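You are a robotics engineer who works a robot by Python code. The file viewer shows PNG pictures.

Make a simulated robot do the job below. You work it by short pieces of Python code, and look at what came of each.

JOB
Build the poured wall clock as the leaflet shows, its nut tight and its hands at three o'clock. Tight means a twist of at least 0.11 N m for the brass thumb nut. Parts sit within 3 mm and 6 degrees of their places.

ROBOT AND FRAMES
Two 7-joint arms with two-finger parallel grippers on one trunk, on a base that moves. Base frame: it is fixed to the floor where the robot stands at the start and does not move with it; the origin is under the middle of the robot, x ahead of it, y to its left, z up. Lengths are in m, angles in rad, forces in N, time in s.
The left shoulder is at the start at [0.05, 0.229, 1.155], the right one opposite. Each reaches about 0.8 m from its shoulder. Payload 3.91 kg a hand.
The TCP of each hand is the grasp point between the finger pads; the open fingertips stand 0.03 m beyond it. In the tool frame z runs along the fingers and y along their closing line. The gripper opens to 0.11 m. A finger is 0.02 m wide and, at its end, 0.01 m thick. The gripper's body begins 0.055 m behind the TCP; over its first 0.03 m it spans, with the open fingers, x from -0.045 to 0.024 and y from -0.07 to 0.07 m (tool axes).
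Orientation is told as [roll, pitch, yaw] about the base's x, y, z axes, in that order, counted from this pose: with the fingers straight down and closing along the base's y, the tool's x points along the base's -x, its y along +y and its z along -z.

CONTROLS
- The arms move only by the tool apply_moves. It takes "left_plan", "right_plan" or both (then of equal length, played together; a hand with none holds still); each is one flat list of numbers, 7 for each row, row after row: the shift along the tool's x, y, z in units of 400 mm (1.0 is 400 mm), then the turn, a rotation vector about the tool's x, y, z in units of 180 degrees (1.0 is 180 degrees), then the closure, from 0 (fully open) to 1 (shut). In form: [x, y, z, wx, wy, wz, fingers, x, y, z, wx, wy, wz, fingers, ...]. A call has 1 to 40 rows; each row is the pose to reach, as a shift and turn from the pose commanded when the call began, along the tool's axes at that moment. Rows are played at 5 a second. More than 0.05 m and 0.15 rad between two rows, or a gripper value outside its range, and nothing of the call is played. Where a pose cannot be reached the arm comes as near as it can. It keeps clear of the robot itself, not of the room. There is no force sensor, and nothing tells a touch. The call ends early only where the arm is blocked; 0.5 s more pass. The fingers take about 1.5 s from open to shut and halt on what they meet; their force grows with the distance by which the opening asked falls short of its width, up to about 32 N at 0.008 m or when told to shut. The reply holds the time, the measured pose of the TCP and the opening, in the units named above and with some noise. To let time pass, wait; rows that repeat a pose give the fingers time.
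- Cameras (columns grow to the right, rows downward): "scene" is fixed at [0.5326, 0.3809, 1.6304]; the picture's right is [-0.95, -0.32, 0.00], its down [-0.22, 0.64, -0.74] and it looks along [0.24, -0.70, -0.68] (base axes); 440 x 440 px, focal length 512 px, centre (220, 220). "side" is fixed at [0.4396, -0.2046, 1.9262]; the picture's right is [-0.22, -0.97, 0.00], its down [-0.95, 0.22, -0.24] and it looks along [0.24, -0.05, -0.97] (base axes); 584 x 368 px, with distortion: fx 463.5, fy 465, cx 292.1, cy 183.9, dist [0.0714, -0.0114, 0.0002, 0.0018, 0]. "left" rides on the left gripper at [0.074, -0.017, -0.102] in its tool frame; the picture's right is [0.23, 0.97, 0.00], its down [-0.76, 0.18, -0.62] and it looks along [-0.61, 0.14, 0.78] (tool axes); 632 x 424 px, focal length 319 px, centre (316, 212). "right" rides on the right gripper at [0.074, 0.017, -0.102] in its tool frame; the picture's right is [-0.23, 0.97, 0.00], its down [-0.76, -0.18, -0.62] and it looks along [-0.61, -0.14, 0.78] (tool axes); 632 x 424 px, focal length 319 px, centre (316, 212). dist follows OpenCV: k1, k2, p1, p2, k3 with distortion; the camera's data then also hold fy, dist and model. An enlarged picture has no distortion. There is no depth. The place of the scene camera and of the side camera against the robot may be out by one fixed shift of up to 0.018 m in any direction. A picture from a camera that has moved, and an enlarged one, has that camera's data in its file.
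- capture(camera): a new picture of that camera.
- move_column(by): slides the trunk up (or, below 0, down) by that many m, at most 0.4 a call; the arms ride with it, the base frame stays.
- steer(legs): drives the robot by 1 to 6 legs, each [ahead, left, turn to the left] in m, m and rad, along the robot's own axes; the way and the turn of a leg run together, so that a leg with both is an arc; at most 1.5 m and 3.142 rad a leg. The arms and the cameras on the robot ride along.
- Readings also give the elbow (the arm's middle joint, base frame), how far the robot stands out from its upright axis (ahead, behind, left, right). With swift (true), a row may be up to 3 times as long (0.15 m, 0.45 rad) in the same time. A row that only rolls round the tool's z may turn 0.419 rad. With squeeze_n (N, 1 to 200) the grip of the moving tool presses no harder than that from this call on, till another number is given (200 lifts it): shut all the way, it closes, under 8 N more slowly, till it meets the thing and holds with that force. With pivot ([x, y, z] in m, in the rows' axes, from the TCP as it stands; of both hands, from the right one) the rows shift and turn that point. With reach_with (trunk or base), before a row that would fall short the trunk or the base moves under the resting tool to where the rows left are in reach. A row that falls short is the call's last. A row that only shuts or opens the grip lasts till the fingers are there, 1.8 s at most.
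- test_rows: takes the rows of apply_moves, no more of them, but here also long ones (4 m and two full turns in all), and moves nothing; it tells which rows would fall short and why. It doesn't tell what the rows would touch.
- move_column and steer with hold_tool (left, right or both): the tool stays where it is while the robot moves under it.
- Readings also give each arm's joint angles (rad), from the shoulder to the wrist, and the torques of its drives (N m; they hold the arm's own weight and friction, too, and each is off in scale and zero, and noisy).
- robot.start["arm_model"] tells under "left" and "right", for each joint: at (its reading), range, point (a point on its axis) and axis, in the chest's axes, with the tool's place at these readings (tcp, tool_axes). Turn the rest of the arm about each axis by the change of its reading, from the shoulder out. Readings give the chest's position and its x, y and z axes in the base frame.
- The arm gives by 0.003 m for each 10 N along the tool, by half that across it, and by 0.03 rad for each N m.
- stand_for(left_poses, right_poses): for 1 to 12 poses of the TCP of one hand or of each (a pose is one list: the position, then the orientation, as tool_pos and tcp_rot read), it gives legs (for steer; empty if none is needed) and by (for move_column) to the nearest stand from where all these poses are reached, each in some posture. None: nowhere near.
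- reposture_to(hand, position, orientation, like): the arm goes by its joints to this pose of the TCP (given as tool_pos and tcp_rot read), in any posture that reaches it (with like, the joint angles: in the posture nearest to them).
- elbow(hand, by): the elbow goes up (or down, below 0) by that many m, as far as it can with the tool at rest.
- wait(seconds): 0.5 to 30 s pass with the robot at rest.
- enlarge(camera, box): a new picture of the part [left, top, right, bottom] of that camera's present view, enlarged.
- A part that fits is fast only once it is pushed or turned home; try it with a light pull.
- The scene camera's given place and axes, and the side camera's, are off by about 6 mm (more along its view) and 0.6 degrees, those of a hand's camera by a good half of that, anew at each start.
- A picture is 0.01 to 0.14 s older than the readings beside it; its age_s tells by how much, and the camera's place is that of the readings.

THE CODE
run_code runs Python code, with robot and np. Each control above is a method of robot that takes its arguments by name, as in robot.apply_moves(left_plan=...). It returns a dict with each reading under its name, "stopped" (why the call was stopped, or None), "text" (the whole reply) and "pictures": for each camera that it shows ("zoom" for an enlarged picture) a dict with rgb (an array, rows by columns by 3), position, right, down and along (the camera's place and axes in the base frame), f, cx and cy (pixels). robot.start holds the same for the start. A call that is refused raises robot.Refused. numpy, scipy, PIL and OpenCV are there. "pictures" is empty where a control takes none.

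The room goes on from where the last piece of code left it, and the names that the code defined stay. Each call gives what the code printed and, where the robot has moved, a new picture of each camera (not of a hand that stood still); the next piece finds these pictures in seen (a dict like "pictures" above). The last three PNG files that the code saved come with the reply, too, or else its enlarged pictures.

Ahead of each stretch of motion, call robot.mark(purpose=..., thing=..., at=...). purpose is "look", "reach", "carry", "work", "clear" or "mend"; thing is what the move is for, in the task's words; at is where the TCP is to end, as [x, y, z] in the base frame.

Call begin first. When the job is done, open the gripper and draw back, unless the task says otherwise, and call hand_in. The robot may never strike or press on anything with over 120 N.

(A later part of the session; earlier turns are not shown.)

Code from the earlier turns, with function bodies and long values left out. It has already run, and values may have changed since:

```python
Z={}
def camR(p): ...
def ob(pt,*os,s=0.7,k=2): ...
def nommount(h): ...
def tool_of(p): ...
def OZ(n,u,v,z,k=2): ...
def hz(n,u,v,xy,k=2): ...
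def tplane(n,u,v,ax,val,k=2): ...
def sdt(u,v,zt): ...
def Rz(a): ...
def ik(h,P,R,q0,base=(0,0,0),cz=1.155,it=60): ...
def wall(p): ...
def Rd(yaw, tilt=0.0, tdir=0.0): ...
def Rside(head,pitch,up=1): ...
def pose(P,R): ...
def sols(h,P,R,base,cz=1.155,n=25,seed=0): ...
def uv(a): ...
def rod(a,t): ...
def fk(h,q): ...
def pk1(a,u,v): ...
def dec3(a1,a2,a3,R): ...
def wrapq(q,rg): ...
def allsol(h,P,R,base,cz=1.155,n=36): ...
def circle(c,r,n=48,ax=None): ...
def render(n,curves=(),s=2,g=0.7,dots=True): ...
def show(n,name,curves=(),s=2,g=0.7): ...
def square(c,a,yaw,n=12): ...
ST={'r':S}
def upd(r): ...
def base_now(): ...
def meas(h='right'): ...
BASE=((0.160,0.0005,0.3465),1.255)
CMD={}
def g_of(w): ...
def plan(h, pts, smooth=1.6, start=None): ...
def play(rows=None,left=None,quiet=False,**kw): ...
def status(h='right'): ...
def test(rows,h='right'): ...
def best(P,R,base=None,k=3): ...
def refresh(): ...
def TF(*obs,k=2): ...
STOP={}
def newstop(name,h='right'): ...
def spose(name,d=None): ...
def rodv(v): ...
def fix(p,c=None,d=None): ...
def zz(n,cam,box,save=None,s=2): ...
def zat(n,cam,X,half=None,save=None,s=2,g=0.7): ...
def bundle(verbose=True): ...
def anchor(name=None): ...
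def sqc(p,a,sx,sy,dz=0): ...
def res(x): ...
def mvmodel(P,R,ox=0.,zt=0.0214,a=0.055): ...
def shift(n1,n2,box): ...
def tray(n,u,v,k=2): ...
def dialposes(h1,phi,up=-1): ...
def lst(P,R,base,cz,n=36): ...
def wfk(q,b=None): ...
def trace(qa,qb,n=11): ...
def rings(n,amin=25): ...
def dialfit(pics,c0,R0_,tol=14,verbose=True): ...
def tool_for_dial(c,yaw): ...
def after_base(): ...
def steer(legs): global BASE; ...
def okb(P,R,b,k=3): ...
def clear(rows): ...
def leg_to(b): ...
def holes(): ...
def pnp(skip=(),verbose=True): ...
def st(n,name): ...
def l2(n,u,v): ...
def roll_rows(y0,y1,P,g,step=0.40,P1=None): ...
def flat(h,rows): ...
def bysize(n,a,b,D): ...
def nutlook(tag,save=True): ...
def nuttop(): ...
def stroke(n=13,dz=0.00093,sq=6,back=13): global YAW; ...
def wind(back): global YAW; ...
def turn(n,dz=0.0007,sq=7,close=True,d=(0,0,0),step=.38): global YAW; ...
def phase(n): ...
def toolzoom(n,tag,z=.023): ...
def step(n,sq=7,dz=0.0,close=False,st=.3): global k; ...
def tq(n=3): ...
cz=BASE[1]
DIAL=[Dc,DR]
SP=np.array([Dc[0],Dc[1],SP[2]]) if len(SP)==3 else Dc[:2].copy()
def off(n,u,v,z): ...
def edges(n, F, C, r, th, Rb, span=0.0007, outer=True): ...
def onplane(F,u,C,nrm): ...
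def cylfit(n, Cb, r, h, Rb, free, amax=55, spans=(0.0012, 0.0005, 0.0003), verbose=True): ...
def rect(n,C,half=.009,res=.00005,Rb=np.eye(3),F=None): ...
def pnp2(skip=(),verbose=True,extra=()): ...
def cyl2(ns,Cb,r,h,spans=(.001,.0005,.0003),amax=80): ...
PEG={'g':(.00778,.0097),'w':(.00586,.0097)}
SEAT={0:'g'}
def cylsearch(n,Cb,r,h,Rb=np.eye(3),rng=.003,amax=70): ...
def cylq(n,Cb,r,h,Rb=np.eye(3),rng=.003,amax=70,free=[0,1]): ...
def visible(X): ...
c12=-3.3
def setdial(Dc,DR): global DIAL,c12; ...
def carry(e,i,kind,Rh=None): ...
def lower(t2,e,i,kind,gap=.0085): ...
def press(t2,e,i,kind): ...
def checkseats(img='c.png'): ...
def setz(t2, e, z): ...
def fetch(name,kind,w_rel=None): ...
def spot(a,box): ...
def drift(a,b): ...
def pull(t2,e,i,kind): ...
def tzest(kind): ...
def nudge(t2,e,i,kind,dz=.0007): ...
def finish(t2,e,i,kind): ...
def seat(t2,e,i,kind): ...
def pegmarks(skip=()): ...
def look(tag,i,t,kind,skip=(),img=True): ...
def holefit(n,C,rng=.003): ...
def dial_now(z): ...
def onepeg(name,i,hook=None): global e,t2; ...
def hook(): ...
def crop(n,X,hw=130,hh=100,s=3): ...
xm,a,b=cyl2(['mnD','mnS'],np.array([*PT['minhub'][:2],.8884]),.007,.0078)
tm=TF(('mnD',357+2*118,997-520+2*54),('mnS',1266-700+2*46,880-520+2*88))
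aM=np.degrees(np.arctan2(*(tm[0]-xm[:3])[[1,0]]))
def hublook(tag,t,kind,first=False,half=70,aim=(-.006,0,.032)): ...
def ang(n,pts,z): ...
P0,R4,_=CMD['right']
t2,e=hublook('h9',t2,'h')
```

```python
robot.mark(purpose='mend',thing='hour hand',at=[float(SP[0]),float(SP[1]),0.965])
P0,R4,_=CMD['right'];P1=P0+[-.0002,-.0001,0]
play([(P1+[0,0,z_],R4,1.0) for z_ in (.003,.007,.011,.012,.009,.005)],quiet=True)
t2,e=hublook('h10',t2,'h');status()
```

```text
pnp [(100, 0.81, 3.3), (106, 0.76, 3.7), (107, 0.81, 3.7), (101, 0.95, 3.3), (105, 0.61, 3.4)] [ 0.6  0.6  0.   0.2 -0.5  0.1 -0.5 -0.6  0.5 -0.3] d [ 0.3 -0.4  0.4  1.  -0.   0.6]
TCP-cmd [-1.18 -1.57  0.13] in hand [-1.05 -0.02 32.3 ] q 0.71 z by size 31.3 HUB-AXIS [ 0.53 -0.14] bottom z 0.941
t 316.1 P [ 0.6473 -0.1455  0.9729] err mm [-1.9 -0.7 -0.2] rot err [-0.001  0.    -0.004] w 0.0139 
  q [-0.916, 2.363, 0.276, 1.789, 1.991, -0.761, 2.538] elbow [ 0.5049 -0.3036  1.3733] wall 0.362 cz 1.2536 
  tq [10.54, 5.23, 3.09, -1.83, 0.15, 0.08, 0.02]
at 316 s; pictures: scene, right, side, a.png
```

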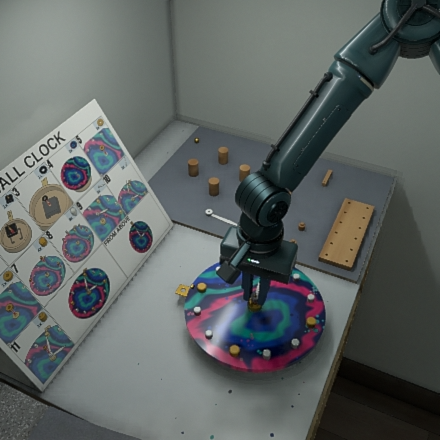

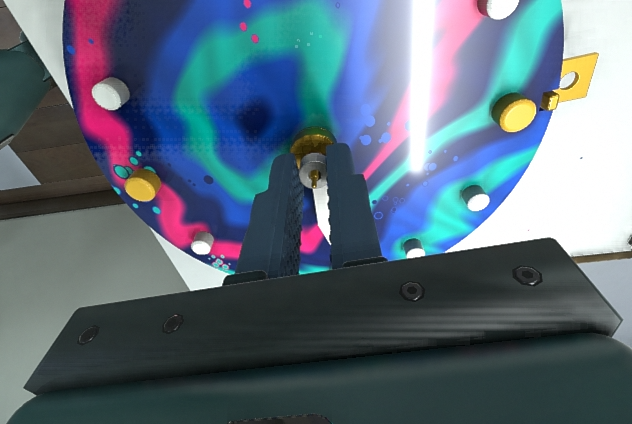

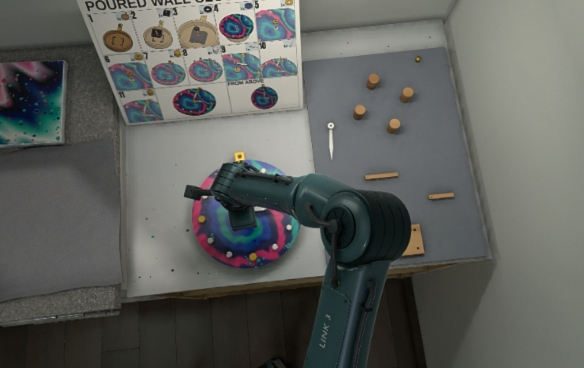

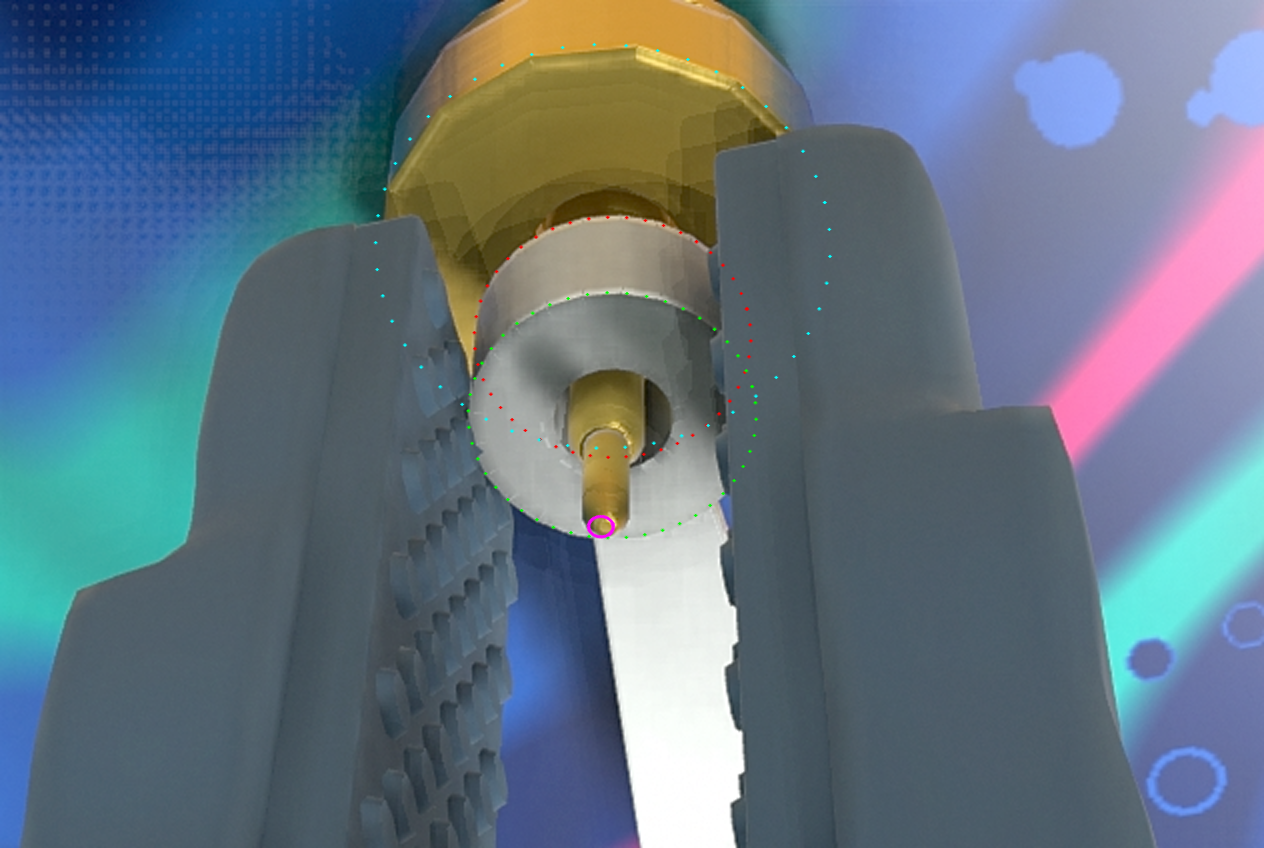

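```python
P0,R4,_=CMD['right'];P1=P0+[-.0003,0,0]
play([(P1-[0,0,z_],R4,1.0) for z_ in (.002,.004,.0062)],quiet=True)
t2,e=hublook('h11',t2,'h');status();show('rq','b.png')
P1=CMD['right'][0]
play([(P1-[0,0,z_],R4,1.0) for z_ in (.002,.004,.006,.0075)],quiet=True)
t2,e=hublook('h12',t2,'h');status()
```

```text
pnp [(100, 0.72, 3.2), (106, 0.71, 3.7), (107, 0.9, 3.7), (101, 0.91, 3.3), (105, 0.72, 3.4)] [ 0.1  0.9  0.5 -0.  -1.   0.2 -0.1 -0.8  0.4 -0.5] d [-0.5  0.3 -0.5  1.8 -0.2  1.2]
TCP-cmd [-1.24 -1.13  1.44] in hand [-1.06 -0.02 32.3 ] q 0.75 z by size 31.3 HUB-AXIS [0.18 0.25] bottom z 0.9361
t 317.0 P [ 0.6475 -0.146   0.9691] err mm [-1.4 -1.2  2.2] rot err [-0.003  0.    -0.004] w 0.0139 
  q [-0.932, 2.368, 0.278, 1.787, 1.984, -0.747, 2.546] elbow [ 0.5088 -0.3036  1.3709] wall 0.363 cz 1.2536 
  tq [10.39, 5.21, 3.36, -1.51, 0.26, 0.34, 0.04]
pnp [(100, 0.93, 3.3), (106, 0.67, 3.6), (107, 0.63, 3.6), (101, 0.85, 3.3), (105, 0.71, 3.4)] [ 0.6  0.7 -0.2  0.2 -0.4  0.1 -0.6 -0.8  0.8 -0.3] d [-0.2 -0.3  0.7  1.3  0.1  0.5]
TCP-cmd [-1.34 -1.63  6.54] in hand [-1.04 -0.   32.3 ] q 0.81 z by size 31.4 HUB-AXIS [ 0.17 -0.24] bottom z 0.9337
t 318.1 P [ 0.6471 -0.1465  0.9649] err mm [-1.8 -1.7  5.5] rot err [-0.003 -0.002 -0.002] w 0.0139 
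  q [-0.944, 2.368, 0.279, 1.78, 1.983, -0.742, 2.543] elbow [ 0.509  -0.3045  1.3726] wall 0.362 cz 1.2544 
  tq [5.61, 3.62, 1.43, -1.3, 0.08, 0.69, 0.02]
at 318 s; pictures: scene, right, side, b.png, a.png
```

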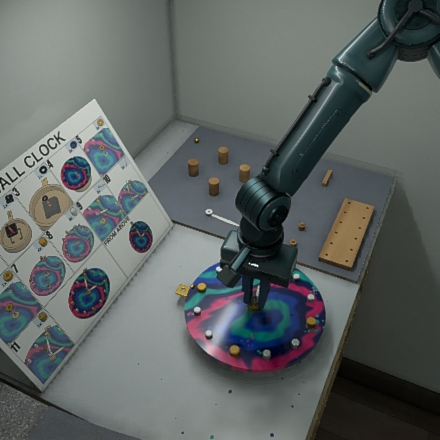

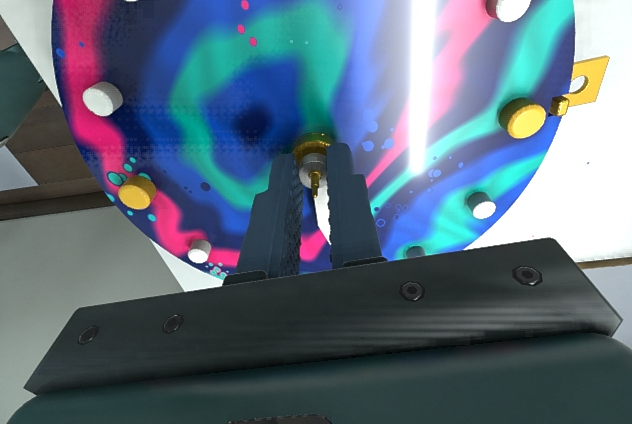

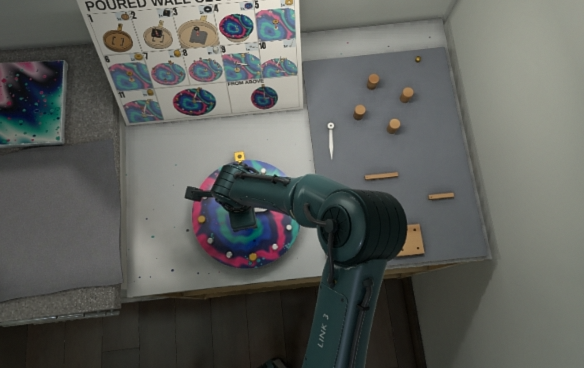

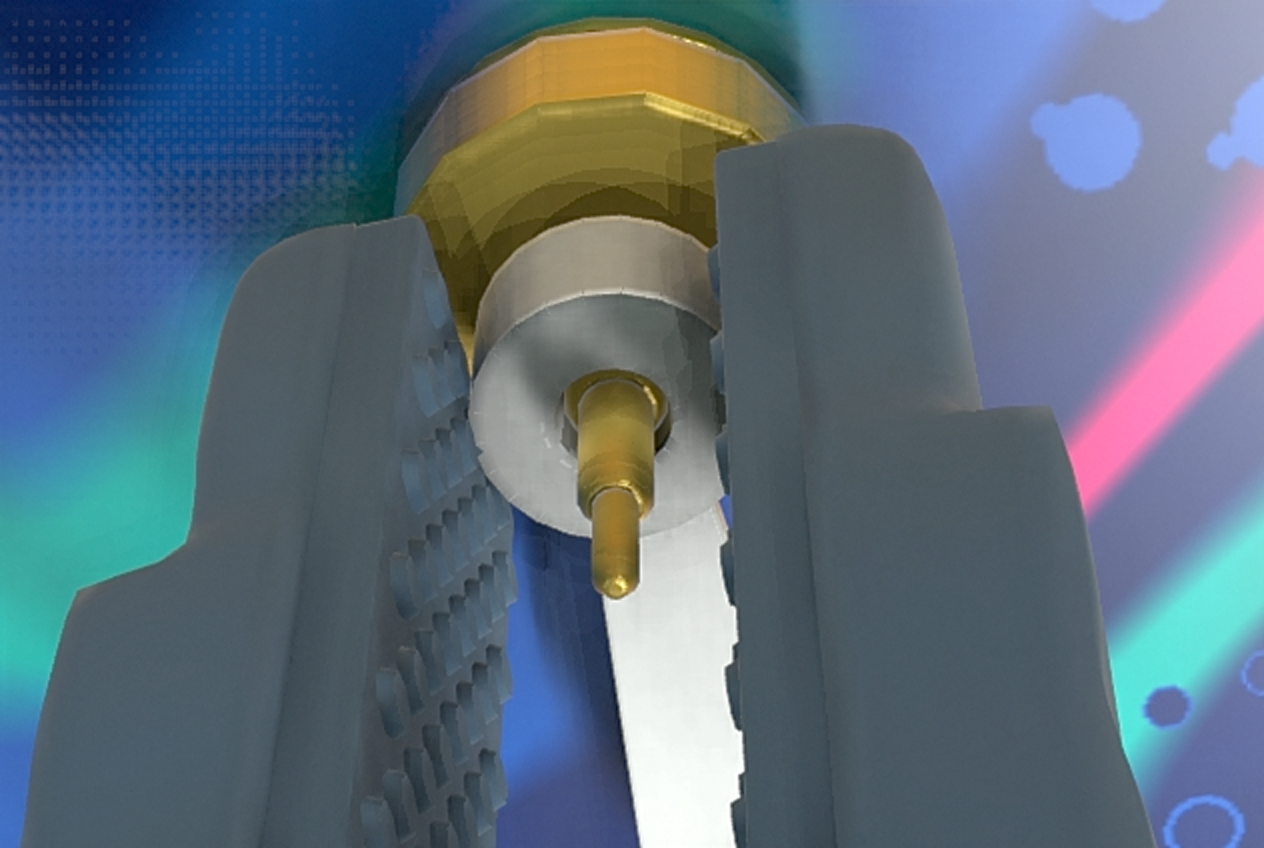

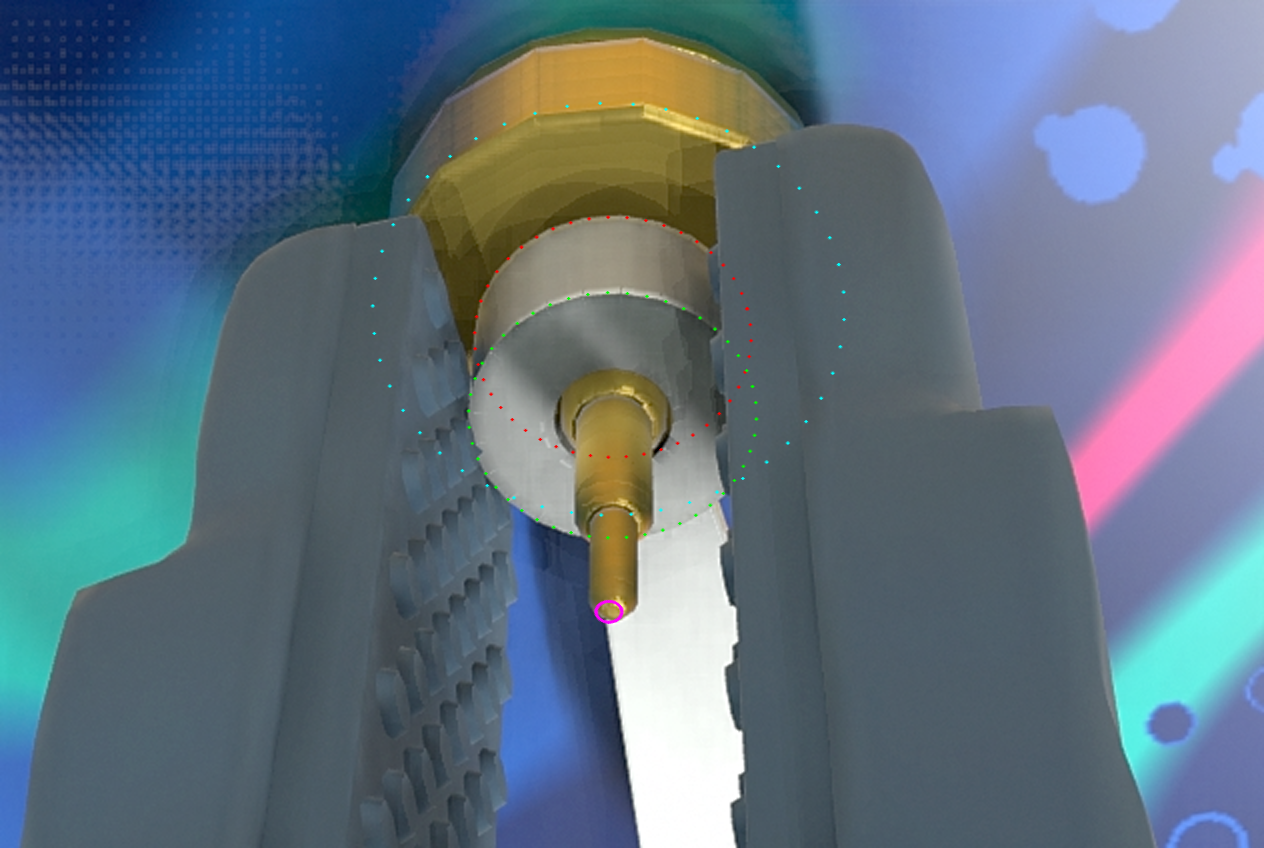

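```python
robot.mark(purpose='work',thing='hour hand',at=[float(SP[0]),float(SP[1]),0.966])
P0,R4,_=CMD['right']
play([(P0+[0,0,z_],R4,1.0) for z_ in (.003,.0055,.007)],quiet=True)
t2,e=hublook('h13',t2,'h');status()
# stands for the minute hand and the cap
Rm=Rd(aM)
for b in [BASE[0],(0.15,-0.10,0.5),(0.163,-0.15,0.65),(0.163,-0.18,0.78)]:
    print(b)
    for n,P_,R_ in (('min',[xm[0],xm[1],.92],Rd(aM)),('min2',[xm[0],xm[1],.92],Rd(aM-180)),('sp',[SP[0],SP[1],.975],Rd(c12)),('sp2',[SP[0],SP[1],.975],Rd(c12+180)),('spH',[SP[0],SP[1],1.02],Rd(c12))):
        o=okb(P_,R_,(b,cz),k=50);o.sort(key=lambda x:x[2][2])
        print(' ',n,len(o),' | '.join(f'z{x[2][2]:.2f} w{wall(x[2]):.2f} q4 {x[1][3]:.1f} q6 {x[1][5]:.1f} q7f {((x[1][6]+2*np.pi)%(2*np.pi))-np.pi:.1f}' for x in o[::4]))
```

```text
pnp [(100, 0.88, 3.3), (106, 0.81, 3.6), (107, 0.64, 3.6), (101, 0.95, 3.3), (105, 0.52, 3.4)] [ 0.7  0.6  0.   0.2 -0.4  0.2 -0.6 -0.8  0.2 -0.4] d [-0.3 -0.4  0.5  1.2 -0.   0.3]
TCP-cmd [-1.25 -1.65 -0.45] in hand [-1.03  0.05 32.3 ] q 0.68 z by size 31.3 HUB-AXIS [ 0.22 -0.22] bottom z 0.9337
t 318.9 P [ 0.6472 -0.1465  0.965 ] err mm [-1.7 -1.7 -1.4] rot err [-0.001  0.002 -0.004] w 0.0139 
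  q [-0.937, 2.367, 0.278, 1.785, 1.983, -0.744, 2.545] elbow [ 0.5069 -0.3035  1.3722] wall 0.363 cz 1.2544 
  tq [12.29, 4.45, 3.03, -1.47, 0.17, -0.01, 0.04]
(0.10880000000000001, 0.0097, np.float64(0.40216055719216953))
  min 0 
  min2 0 
  sp 10 z1.07 w0.32 q4 1.8 q6 1.9 q7f 0.9 | z1.21 w0.28 q4 1.8 q6 1.4 q7f 1.1 | z1.38 w0.37 q4 1.8 q6 0.7 q7f 1.0
  sp2 10 z1.07 w0.32 q4 1.8 q6 1.9 q7f -2.3 | z1.21 w0.28 q4 1.8 q6 1.4 q7f -2.1 | z1.38 w0.37 q4 1.8 q6 0.7 q7f -2.2
  spH 9 z1.10 w0.31 q4 1.8 q6 2.0 q7f 0.9 | z1.25 w0.27 q4 1.8 q6 1.5 q7f 1.1 | z1.43 w0.40 q4 1.8 q6 0.7 q7f 0.7
(0.15, -0.1, 0.5)
  min 12 z1.05 w0.30 q4 1.1 q6 1.8 q7f -2.9 | z1.11 w0.22 q4 1.1 q6 1.6 q7f -2.7 | z1.20 w0.20 q4 1.1 q6 1.3 q7f -2.5
  min2 12 z1.05 w0.30 q4 1.1 q6 1.8 q7f 0.2 | z1.11 w0.22 q4 1.1 q6 1.6 q7f 0.5 | z1.20 w0.20 q4 1.1 q6 1.3 q7f 0.6
  sp 9 z1.07 w0.26 q4 1.9 q6 1.9 q7f 1.2 | z1.23 w0.24 q4 1.9 q6 1.4 q7f 1.4 | z1.40 w0.35 q4 1.9 q6 0.7 q7f 1.3
  sp2 9 z1.07 w0.26 q4 1.9 q6 1.9 q7f -1.9 | z1.23 w0.24 q4 1.9 q6 1.4 q7f -1.7 | z1.40 w0.35 q4 1.9 q6 0.7 q7f -1.8
  spH 7 z1.10 w0.26 q4 2.0 q6 2.0 q7f 1.3 | z1.26 w0.24 q4 2.0 q6 1.4 q7f 1.4
(0.163, -0.15, 0.65)
  min 14 z1.05 w0.22 q4 1.4 q6 1.8 q7f -2.6 | z1.16 w0.16 q4 1.4 q6 1.4 q7f -2.4 | z1.27 w0.18 q4 1.4 q6 1.0 q7f -2.4 | z1.34 w0.28 q4 1.4 q6 0.6 q7f -2.8
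  min2 14 z1.05 w0.22 q4 1.4 q6 1.8 q7f 0.5 | z1.16 w0.16 q4 1.4 q6 1.4 q7f 0.7 | z1.27 w0.18 q4 1.4 q6 1.0 q7f 0.8 | z1.34 w0.28 q4 1.4 q6 0.6 q7f 0.4
  sp 8 z1.07 w0.25 q4 2.0 q6 1.9 q7f 1.4 | z1.23 w0.24 q4 2.0 q6 1.4 q7f 1.6
  sp2 8 z1.07 w0.25 q4 2.0 q6 1.9 q7f -1.8 | z1.23 w0.24 q4 2.0 q6 1.4 q7f -1.6
  spH 9 z1.10 w0.26 q4 2.1 q6 2.0 q7f 1.5 | z1.26 w0.24 q4 2.1 q6 1.4 q7f 1.6 | z1.44 w0.35 q4 2.1 q6 0.7 q7f 1.4
(0.163, -0.18, 0.78)
  min 10 z1.16 w0.15 q4 1.5 q6 1.4 q7f -2.3 | z1.28 w0.17 q4 1.5 q6 1.0 q7f -2.3 | z1.35 w0.27 q4 1.5 q6 0.6 q7f -2.7
  min2 10 z1.16 w0.15 q4 1.5 q6 1.4 q7f 0.8 | z1.28 w0.17 q4 1.5 q6 1.0 q7f 0.8 | z1.35 w0.27 q4 1.5 q6 0.6 q7f 0.4
  sp 9 z1.07 w0.25 q4 2.1 q6 1.9 q7f 1.4 | z1.23 w0.24 q4 2.1 q6 1.4 q7f 1.7 | z1.41 w0.36 q4 2.1 q6 0.6 q7f 1.6
  sp2 9 z1.07 w0.25 q4 2.1 q6 1.9 q7f -1.7 | z1.23 w0.24 q4 2.1 q6 1.4 q7f -1.5 | z1.41 w0.36 q4 2.1 q6 0.6 q7f -1.5
  spH 8 z1.09 w0.26 q4 2.1 q6 2.0 q7f 1.5 | z1.26 w0.24 q4 2.1 q6 1.4 q7f 1.7
at 319 s; pictures: scene, side, a.png
```

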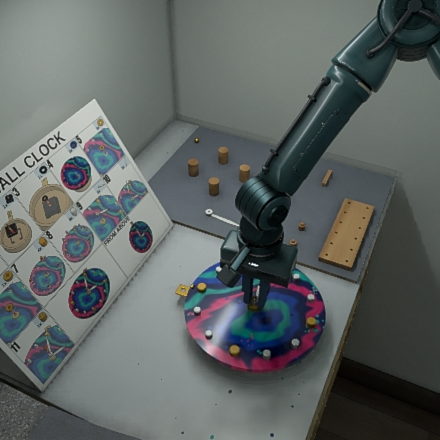

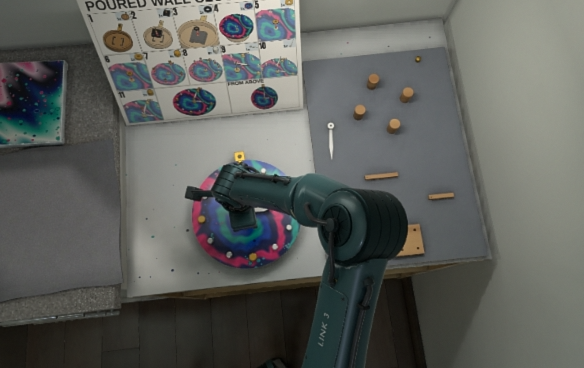

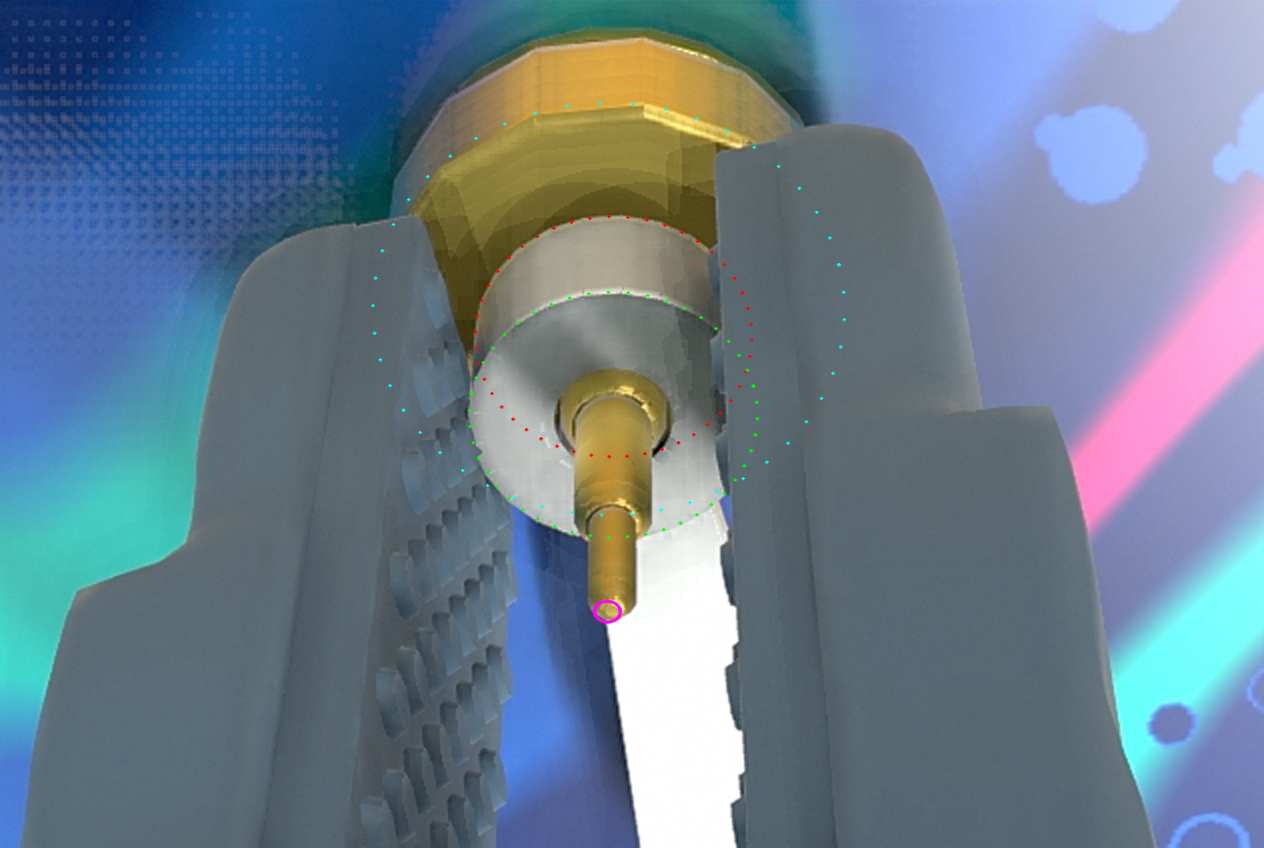

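```python
capb=np.array([.935,-.6217,.8884])
def capP(R,base_pt,s=0.0):
    # TCP such that the lower fingertip corner is 1.2 mm above the cap's bottom plane and the cap's axis crosses the pad near its middle
    z=R[:,2];tl=np.arccos(-z[2]);hgt=.0012+.008*np.sin(tl);fw=np.array([z[0],z[1],0]);fw/=max(np.linalg.norm(fw),1e-9)
    tip=base_pt+[0,0,hgt]+fw*s;return tip-.03*z
for b in [(0.158,-0.18,0.78),(0.155,-0.22,0.85),(0.15,-0.24,0.9)]:
    print(b,'wall',round(wall(np.array([b[0],b[1],1])),3),'edge',round((0.4985-b[0])*np.cos(np.radians(6.4))-(-0.15-b[1])*np.sin(np.radians(6.4)),3))
    L=[('min2',[xm[0],xm[1],.92],Rd(aM-180)),('sp2',[SP[0],SP[1],.975],Rd(c12+180)),('sp2H',[SP[0],SP[1],1.02],Rd(c12+180))]
    for tl in (20,25,30):
        R_=Rd(152,tl,-28);L+=[('cap%d'%tl,capP(R_,capb),R_)]
    for hd in (-10,25):
        R_=Rd(180+hd,25,hd);L+=[('capsp%d'%hd,capP(R_,np.array([SP[0],SP[1],.955])),R_)]
    for n,P_,R_ in L:
        o=okb(P_,R_,(b,cz),k=50);o.sort(key=lambda x:x[2][2])
        print(' ',n,len(o),' | '.join(f'z{x[2][2]:.2f} w{wall(x[2]):.2f} q4 {x[1][3]:.1f} q6 {x[1][5]:.1f} q7f {((x[1][6]+2*np.pi)%(2*np.pi))-np.pi:.1f}' for x in o[::4]))
R_=Rd(152,25,-28);clear([(capP(R_,capb),R_,.8)])
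```

```text
(0.158, -0.18, 0.78) wall 0.443 edge 0.335
  min2 11 z1.13 w0.16 q4 1.4 q6 1.5 q7f 0.7 | z1.25 w0.16 q4 1.4 q6 1.1 q7f 0.8 | z1.34 w0.24 q4 1.4 q6 0.7 q7f 0.6
  sp2 10 z1.07 w0.25 q4 2.1 q6 1.9 q7f -1.7 | z1.23 w0.24 q4 2.1 q6 1.4 q7f -1.5 | z1.41 w0.35 q4 2.1 q6 0.6 q7f -1.5
  sp2H 8 z1.09 w0.26 q4 2.1 q6 2.0 q7f -1.6 | z1.26 w0.24 q4 2.1 q6 1.4 q7f -1.5
  cap20 11 z1.16 w0.20 q4 0.4 q6 1.1 q7f -2.9 | z1.18 w0.19 q4 0.4 q6 0.9 q7f -2.9 | z1.21 w0.20 q4 0.4 q6 0.8 q7f -3.0
  cap25 7 z1.16 w0.16 q4 0.7 q6 0.9 q7f -2.7 | z1.21 w0.17 q4 0.7 q6 0.7 q7f -2.7
  cap30 8 z1.18 w0.14 q4 0.8 q6 0.8 q7f -2.6 | z1.24 w0.16 q4 0.8 q6 0.5 q7f -2.5
  capsp-10 6 z1.11 w0.25 q4 2.3 q6 1.9 q7f -1.3 | z1.28 w0.30 q4 2.3 q6 1.4 q7f -0.9
  capsp25 12 z0.98 w0.26 q4 2.4 q6 1.9 q7f -2.6 | z1.11 w0.19 q4 2.4 q6 1.6 q7f -2.0 | z1.28 w0.23 q4 2.4 q6 1.2 q7f -1.5
(0.155, -0.22, 0.85) wall 0.403 edge 0.334
  min2 8 z1.19 w0.13 q4 1.5 q6 1.3 q7f 0.9 | z1.32 w0.21 q4 1.5 q6 0.7 q7f 0.8
  sp2 10 z1.07 w0.25 q4 2.0 q6 1.9 q7f -1.7 | z1.23 w0.24 q4 2.0 q6 1.4 q7f -1.4 | z1.40 w0.35 q4 2.0 q6 0.6 q7f -1.5
  sp2H 8 z1.09 w0.26 q4 2.1 q6 2.0 q7f -1.6 | z1.26 w0.24 q4 2.1 q6 1.4 q7f -1.4
  cap20 6 z1.18 w0.14 q4 0.7 q6 1.0 q7f -2.7 | z1.23 w0.16 q4 0.7 q6 0.8 q7f -2.7
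  cap25 7 z1.11 w0.15 q4 0.8 q6 1.1 q7f -2.7 | z1.26 w0.17 q4 0.8 q6 0.5 q7f -2.7
  cap30 11 z1.09 w0.15 q4 1.0 q6 1.1 q7f -2.7 | z1.16 w0.11 q4 1.0 q6 0.9 q7f -2.5 | z1.27 w0.17 q4 1.0 q6 0.4 q7f -2.5
  capsp-10 6 z1.11 w0.26 q4 2.3 q6 1.9 q7f -1.2 | z1.28 w0.30 q4 2.3 q6 1.4 q7f -0.8
  capsp25 11 z1.00 w0.23 q4 2.4 q6 1.9 q7f -2.4 | z1.15 w0.20 q4 2.4 q6 1.5 q7f -1.8 | z1.36 w0.29 q4 2.4 q6 0.9 q7f -1.2
(0.15, -0.24, 0.9) wall 0.383 edge 0.336
  min2 7 z1.25 w0.14 q4 1.5 q6 1.1 q7f 0.9 | z1.34 w0.23 q4 1.5 q6 0.6 q7f 0.7
  sp2 10 z1.07 w0.25 q4 2.0 q6 1.9 q7f -1.7 | z1.22 w0.24 q4 2.0 q6 1.4 q7f -1.4 | z1.40 w0.35 q4 2.0 q6 0.6 q7f -1.5
  sp2H 8 z1.09 w0.26 q4 2.1 q6 2.0 q7f -1.6 | z1.26 w0.24 q4 2.1 q6 1.4 q7f -1.4
  cap20 9 z1.12 w0.15 q4 0.7 q6 1.2 q7f -2.8 | z1.24 w0.15 q4 0.7 q6 0.7 q7f -2.7 | z1.26 w0.20 q4 0.7 q6 0.6 q7f -3.0
  cap25 11 z1.10 w0.15 q4 0.9 q6 1.2 q7f -2.8 | z1.16 w0.11 q4 0.9 q6 1.0 q7f -2.5 | z1.27 w0.16 q4 0.9 q6 0.5 q7f -2.7
  cap30 14 z1.08 w0.14 q4 1.0 q6 1.1 q7f -2.7 | z1.16 w0.10 q4 1.0 q6 0.9 q7f -2.4 | z1.24 w0.11 q4 1.0 q6 0.6 q7f -2.3 | z1.29 w0.18 q4 1.0 q6 0.3 q7f -2.6
  capsp-10 6 z1.11 w0.26 q4 2.2 q6 1.9 q7f -1.2 | z1.28 w0.30 q4 2.2 q6 1.5 q7f -0.8
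  capsp25 11 z1.00 w0.23 q4 2.3 q6 1.9 q7f -2.3 | z1.15 w0.20 q4 2.3 q6 1.5 q7f -1.8 | z1.36 w0.29 q4 2.3 q6 1.0 q7f -1.2
lowest 0.889 wall 0.05 wrist z 1.092 wrist wall 0.131
at 319 s; pictures: none, as the robot has not moved
```

```python
P0,R4,_=CMD['right']
robot.mark(purpose='clear',thing='hour hand',at=[float(P0[0]),float(P0[1]),1.02])
st0=(P0-[0,0,.001],R4,g_of(.028))
rows=[st0]+plan('right',[([P0[0],P0[1],.985],R4,None,.014),([P0[0],P0[1],1.02],Rd(-70),None,.02)],start=st0)
play(rows)
robot.mark(purpose='reach',thing='minute hand',at=[float(xm[0]),float(xm[1]),0.92])
steer([leg_to((0.155,-0.21,0.83))])
zat('scD','scene',DIAL[0],half=72,save='a.png')
```

```text
t 321.0 P [ 0.6481 -0.1462  1.0211] err mm [-0.8 -1.4  1.1] rot err [-0.003  0.002 -0.004] w 0.028 
  q [-0.796, 2.29, 0.326, 1.824, 1.984, -0.922, 2.143] elbow [ 0.4894 -0.3273  1.3872] wall 0.337 cz 1.2546 
  tq [10.42, 5.21, 3.16, -1.55, 0.1, 0.05, 0.01]
((0.1558, -0.20900000000000002, np.float64(0.8225281935378075)), 1.2539) [0.49, 0.295, 0.602, 0.531]
t 323.6 P [ 0.7105 -0.1329  1.0215] err mm [-0.  -0.2  0.2] rot err [ 0.     0.    -0.003] w 0.028 
  q [-0.794, 2.29, 0.325, 1.826, 1.981, -0.918, 2.145] elbow [ 0.6382 -0.3637  1.3856] wall 0.319 cz 1.2539 
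  tq [10.43, 5.39, 3.36, -1.6, 0.12, -0.02, 0.07]
at 324 s; pictures: scene, right, left, side, a.png
```

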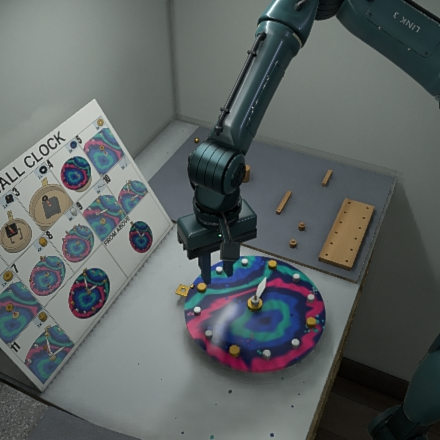

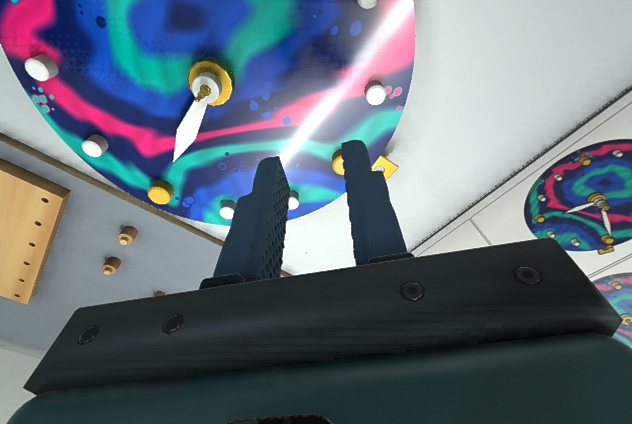

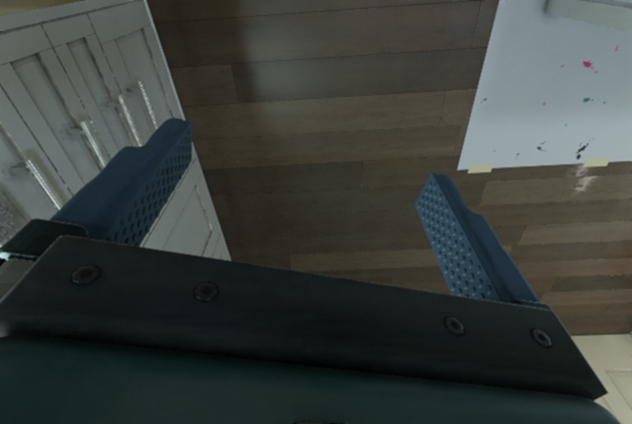

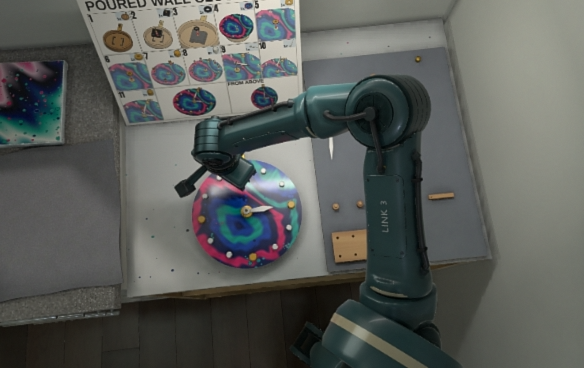

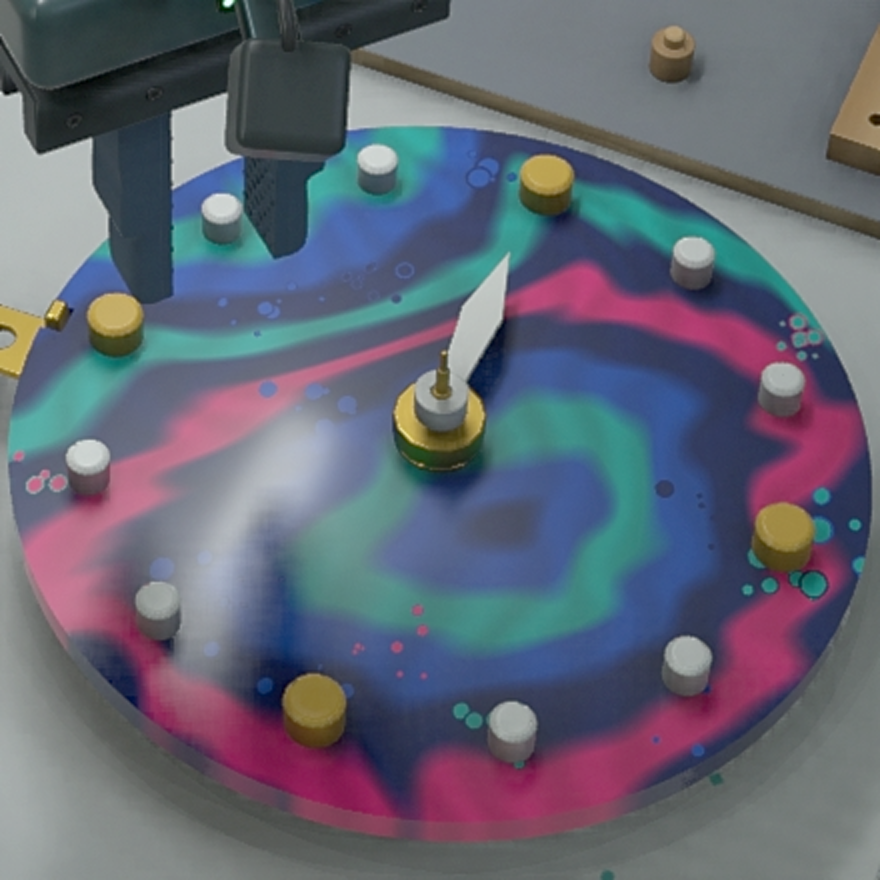

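```python
X=OZ('scD',509,253,.935)-DIAL[0];print('hour heading vs 12',np.degrees(np.arctan2(X[1],X[0]))-c12,np.hypot(*X[:2]))
hub=xm[:3].copy();RM=Rd(aM-180);P0=CMD['right'][0];d=hub-P0;d[2]=0;u_=d/np.linalg.norm(d)
rows=plan('right',[(np.array([hub[0],hub[1],.985])-u_*.02,RM,.027,.042),([hub[0],hub[1],.939],RM,None,.018)],smooth=1.8);clear(rows);test(rows)
play(rows)
newstop('m0');P,R=spose('m0');zat('rp','right',hub+[-.012,.002,0],half=80)
C,q,sc=cylq('rp',hub,.0074,.0082,rng=.004);C,q,sc=cylq('rp',C,.0074,.0082,rng=.0005,free=[0,1,3,4]);print(cylq.x*1e3);PEG['m']=(float(cylq.x[3]),float(cylq.x[4]))
show('rp','a.png',[circle(C,PEG['m'][0]),circle(C+[0,0,PEG['m'][1]],PEG['m'][0]),np.linspace(C+[0,0,.0012],tm[0]+(C-hub),30)])
e=(C-P)[:2];print('hub - TCP',np.round(e*1e3,2),'hub - PT',np.round((C-hub)[:2]*1e3,2),q,sc,'TCP-cmd',np.round((P-CMD['right'][0])*1e3,1))
setdial(*dial_now(.9208))
```

```text
hour heading vs 12 -90.2351367042066 0.060139306257117074
lowest 0.909 wall 0.271 wrist z 1.129 wrist wall 0.327
every row is in reach
t 326.7 P [ 0.813  -0.3778  0.9407] err mm [-0.4 -1.6  1.7] rot err [ 0.003 -0.002 -0.   ] w 0.028 
  q [-0.145, 1.71, -0.435, 1.503, 1.778, -1.005, 0.878] elbow [ 0.5992 -0.519   1.2864] wall 0.16 cz 1.2546 
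  tq [4.22, 13.15, 4.28, -0.68, 0.07, -0.09, 0.1]
[-0.044   0.0323  0.      7.4047  8.0458]
hub - TCP [0.5 0.2] hub - PT [ 0.35 -0.96] 0.8723404255319149 3.3827495842410182 TCP-cmd [-0.2 -1.2  1. ]
dial [ 0.6474 -0.1469] -2.91 n 24 med err 0.39
at 327 s; pictures: scene, right, side, a.png
```

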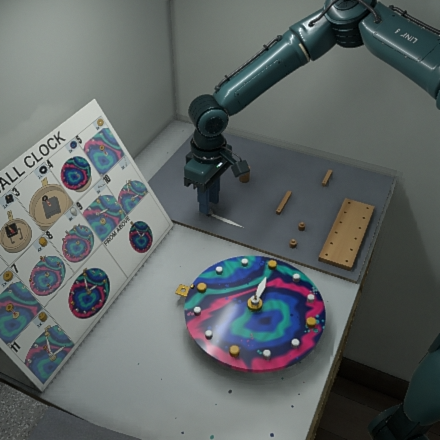

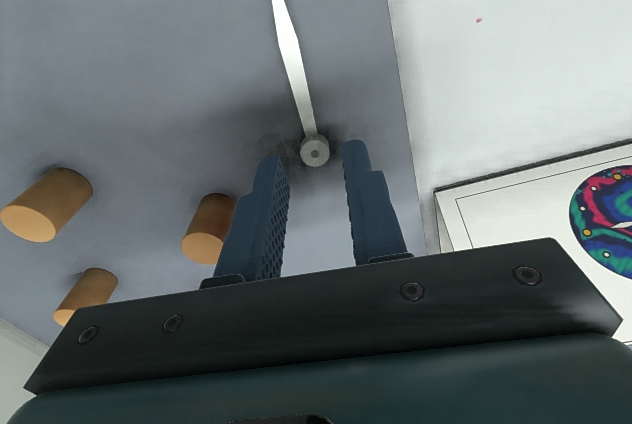

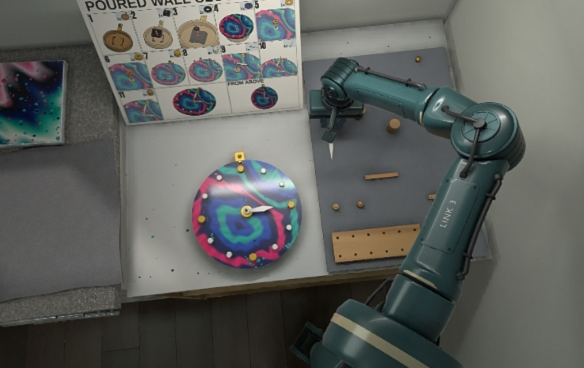

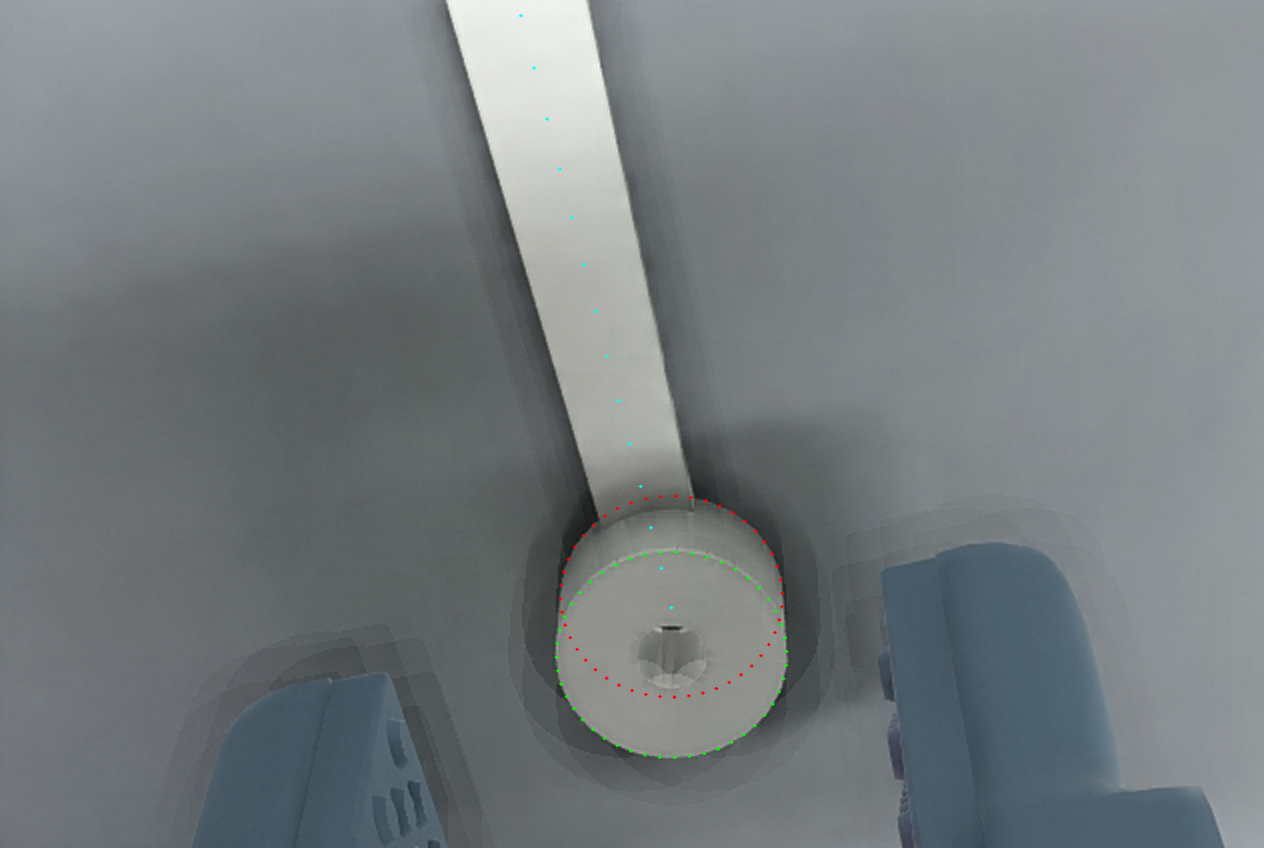

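```python
P0,R0_,_=CMD['right'];g=np.array([P0[0]+e[0],P0[1]+e[1],.9189])
rows=plan('right',[(g+[0,0,.010],R0_,None,.012),(g,R0_,None,.01)],smooth=1.);rows+=[(g,R0_,1.0)]
play(rows,squeeze_n=30)
newstop('m1');P,R=spose('m1');zat('rp','right',P+R@[.01,0,.030],half=70)
if not .011<ST['r']['right_grip_width']<.016: raise RuntimeError('no hub')
tzm=P[2]-.8884;print('tz',tzm,[np.round((STOP['m1'][k_]-g)*1e3,1) for k_ in ('P1','P2')])
y0=aM-180;y1=c12+180;end=np.array([SP[0],SP[1],.9585+.017+.0318])
robot.mark(purpose='carry',thing='minute hand',at=[float(SP[0]),float(SP[1]),0.975])
def way(s,z): p_=g+(end-g)*s;p_[2]=z;return p_
rows=plan('right',[(g+[0,0,.022],R0_,None,.014),(way(.08,.985),Rd(y0+15),None,.03,.14),(way(.4,1.02),Rd(y0+(y1-y0)*.4),None,.042,.145),(way(.7,1.025),Rd(y0+(y1-y0)*.7),None,.042,.145),(way(1.,1.025),Rd(y1),None,.042,.145),(end,Rd(y1),None,.010)],smooth=1.8)
print(len(rows));clear(rows);test(rows)
play(rows)
newstop('m2');P,R=pnp2(tuple(SEAT),extra=pegmarks());zat('rq','right',P+R@[0,0,.036],half=70)
show('rq','a.png',[circle([*SP[:2],.9318],.0127),circle([*SP[:2],.9585],.0006)])
```

```text
t 328.4 P [ 0.8139 -0.3761  0.9211] err mm [-0.1 -0.1  2.2] rot err [ 0.003 -0.002 -0.   ] w 0.0138 
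  q [-0.159, 1.62, -0.379, 1.47, 1.686, -1.04, 0.888] elbow [ 0.5989 -0.5242  1.2582] wall 0.154 cz 1.2546 
  tq [4.85, 13.37, 4.18, -0.49, 0.16, -0.01, 0.05]
tz 0.03266868991029115 [array([-0.1, -0.1,  2.2]), array([-0.5,  1.7,  2.1])]
29
lowest 0.893 wall 0.272 wrist z 1.113 wrist wall 0.327
every row is in reach
t 334.6 P [ 0.6468 -0.1455  1.0081] err mm [-0.6  1.4  0.8] rot err [-0.001 -0.005 -0.005] w 0.0138 
  q [-0.826, 2.152, 0.433, 2.072, 1.712, -0.983, -1.449] elbow [ 0.6432 -0.3975  1.364 ] wall 0.286 cz 1.255 
  tq [8.27, 5.85, 3.74, -0.87, 0.07, 0.02, 0.09]
pnp [(103, 0.6, 3.6), (109, 0.69, 3.7), (110, 0.59, 3.7), (104, 0.71, 3.6)] [-0.1  0.6  0.6 -0.3 -0.6  0.2  0.3 -0.8] d [ 0.6 -0.3 -0.4 -0.  -0.4  2. ]
at 335 s; pictures: scene, right, side, a.png
```

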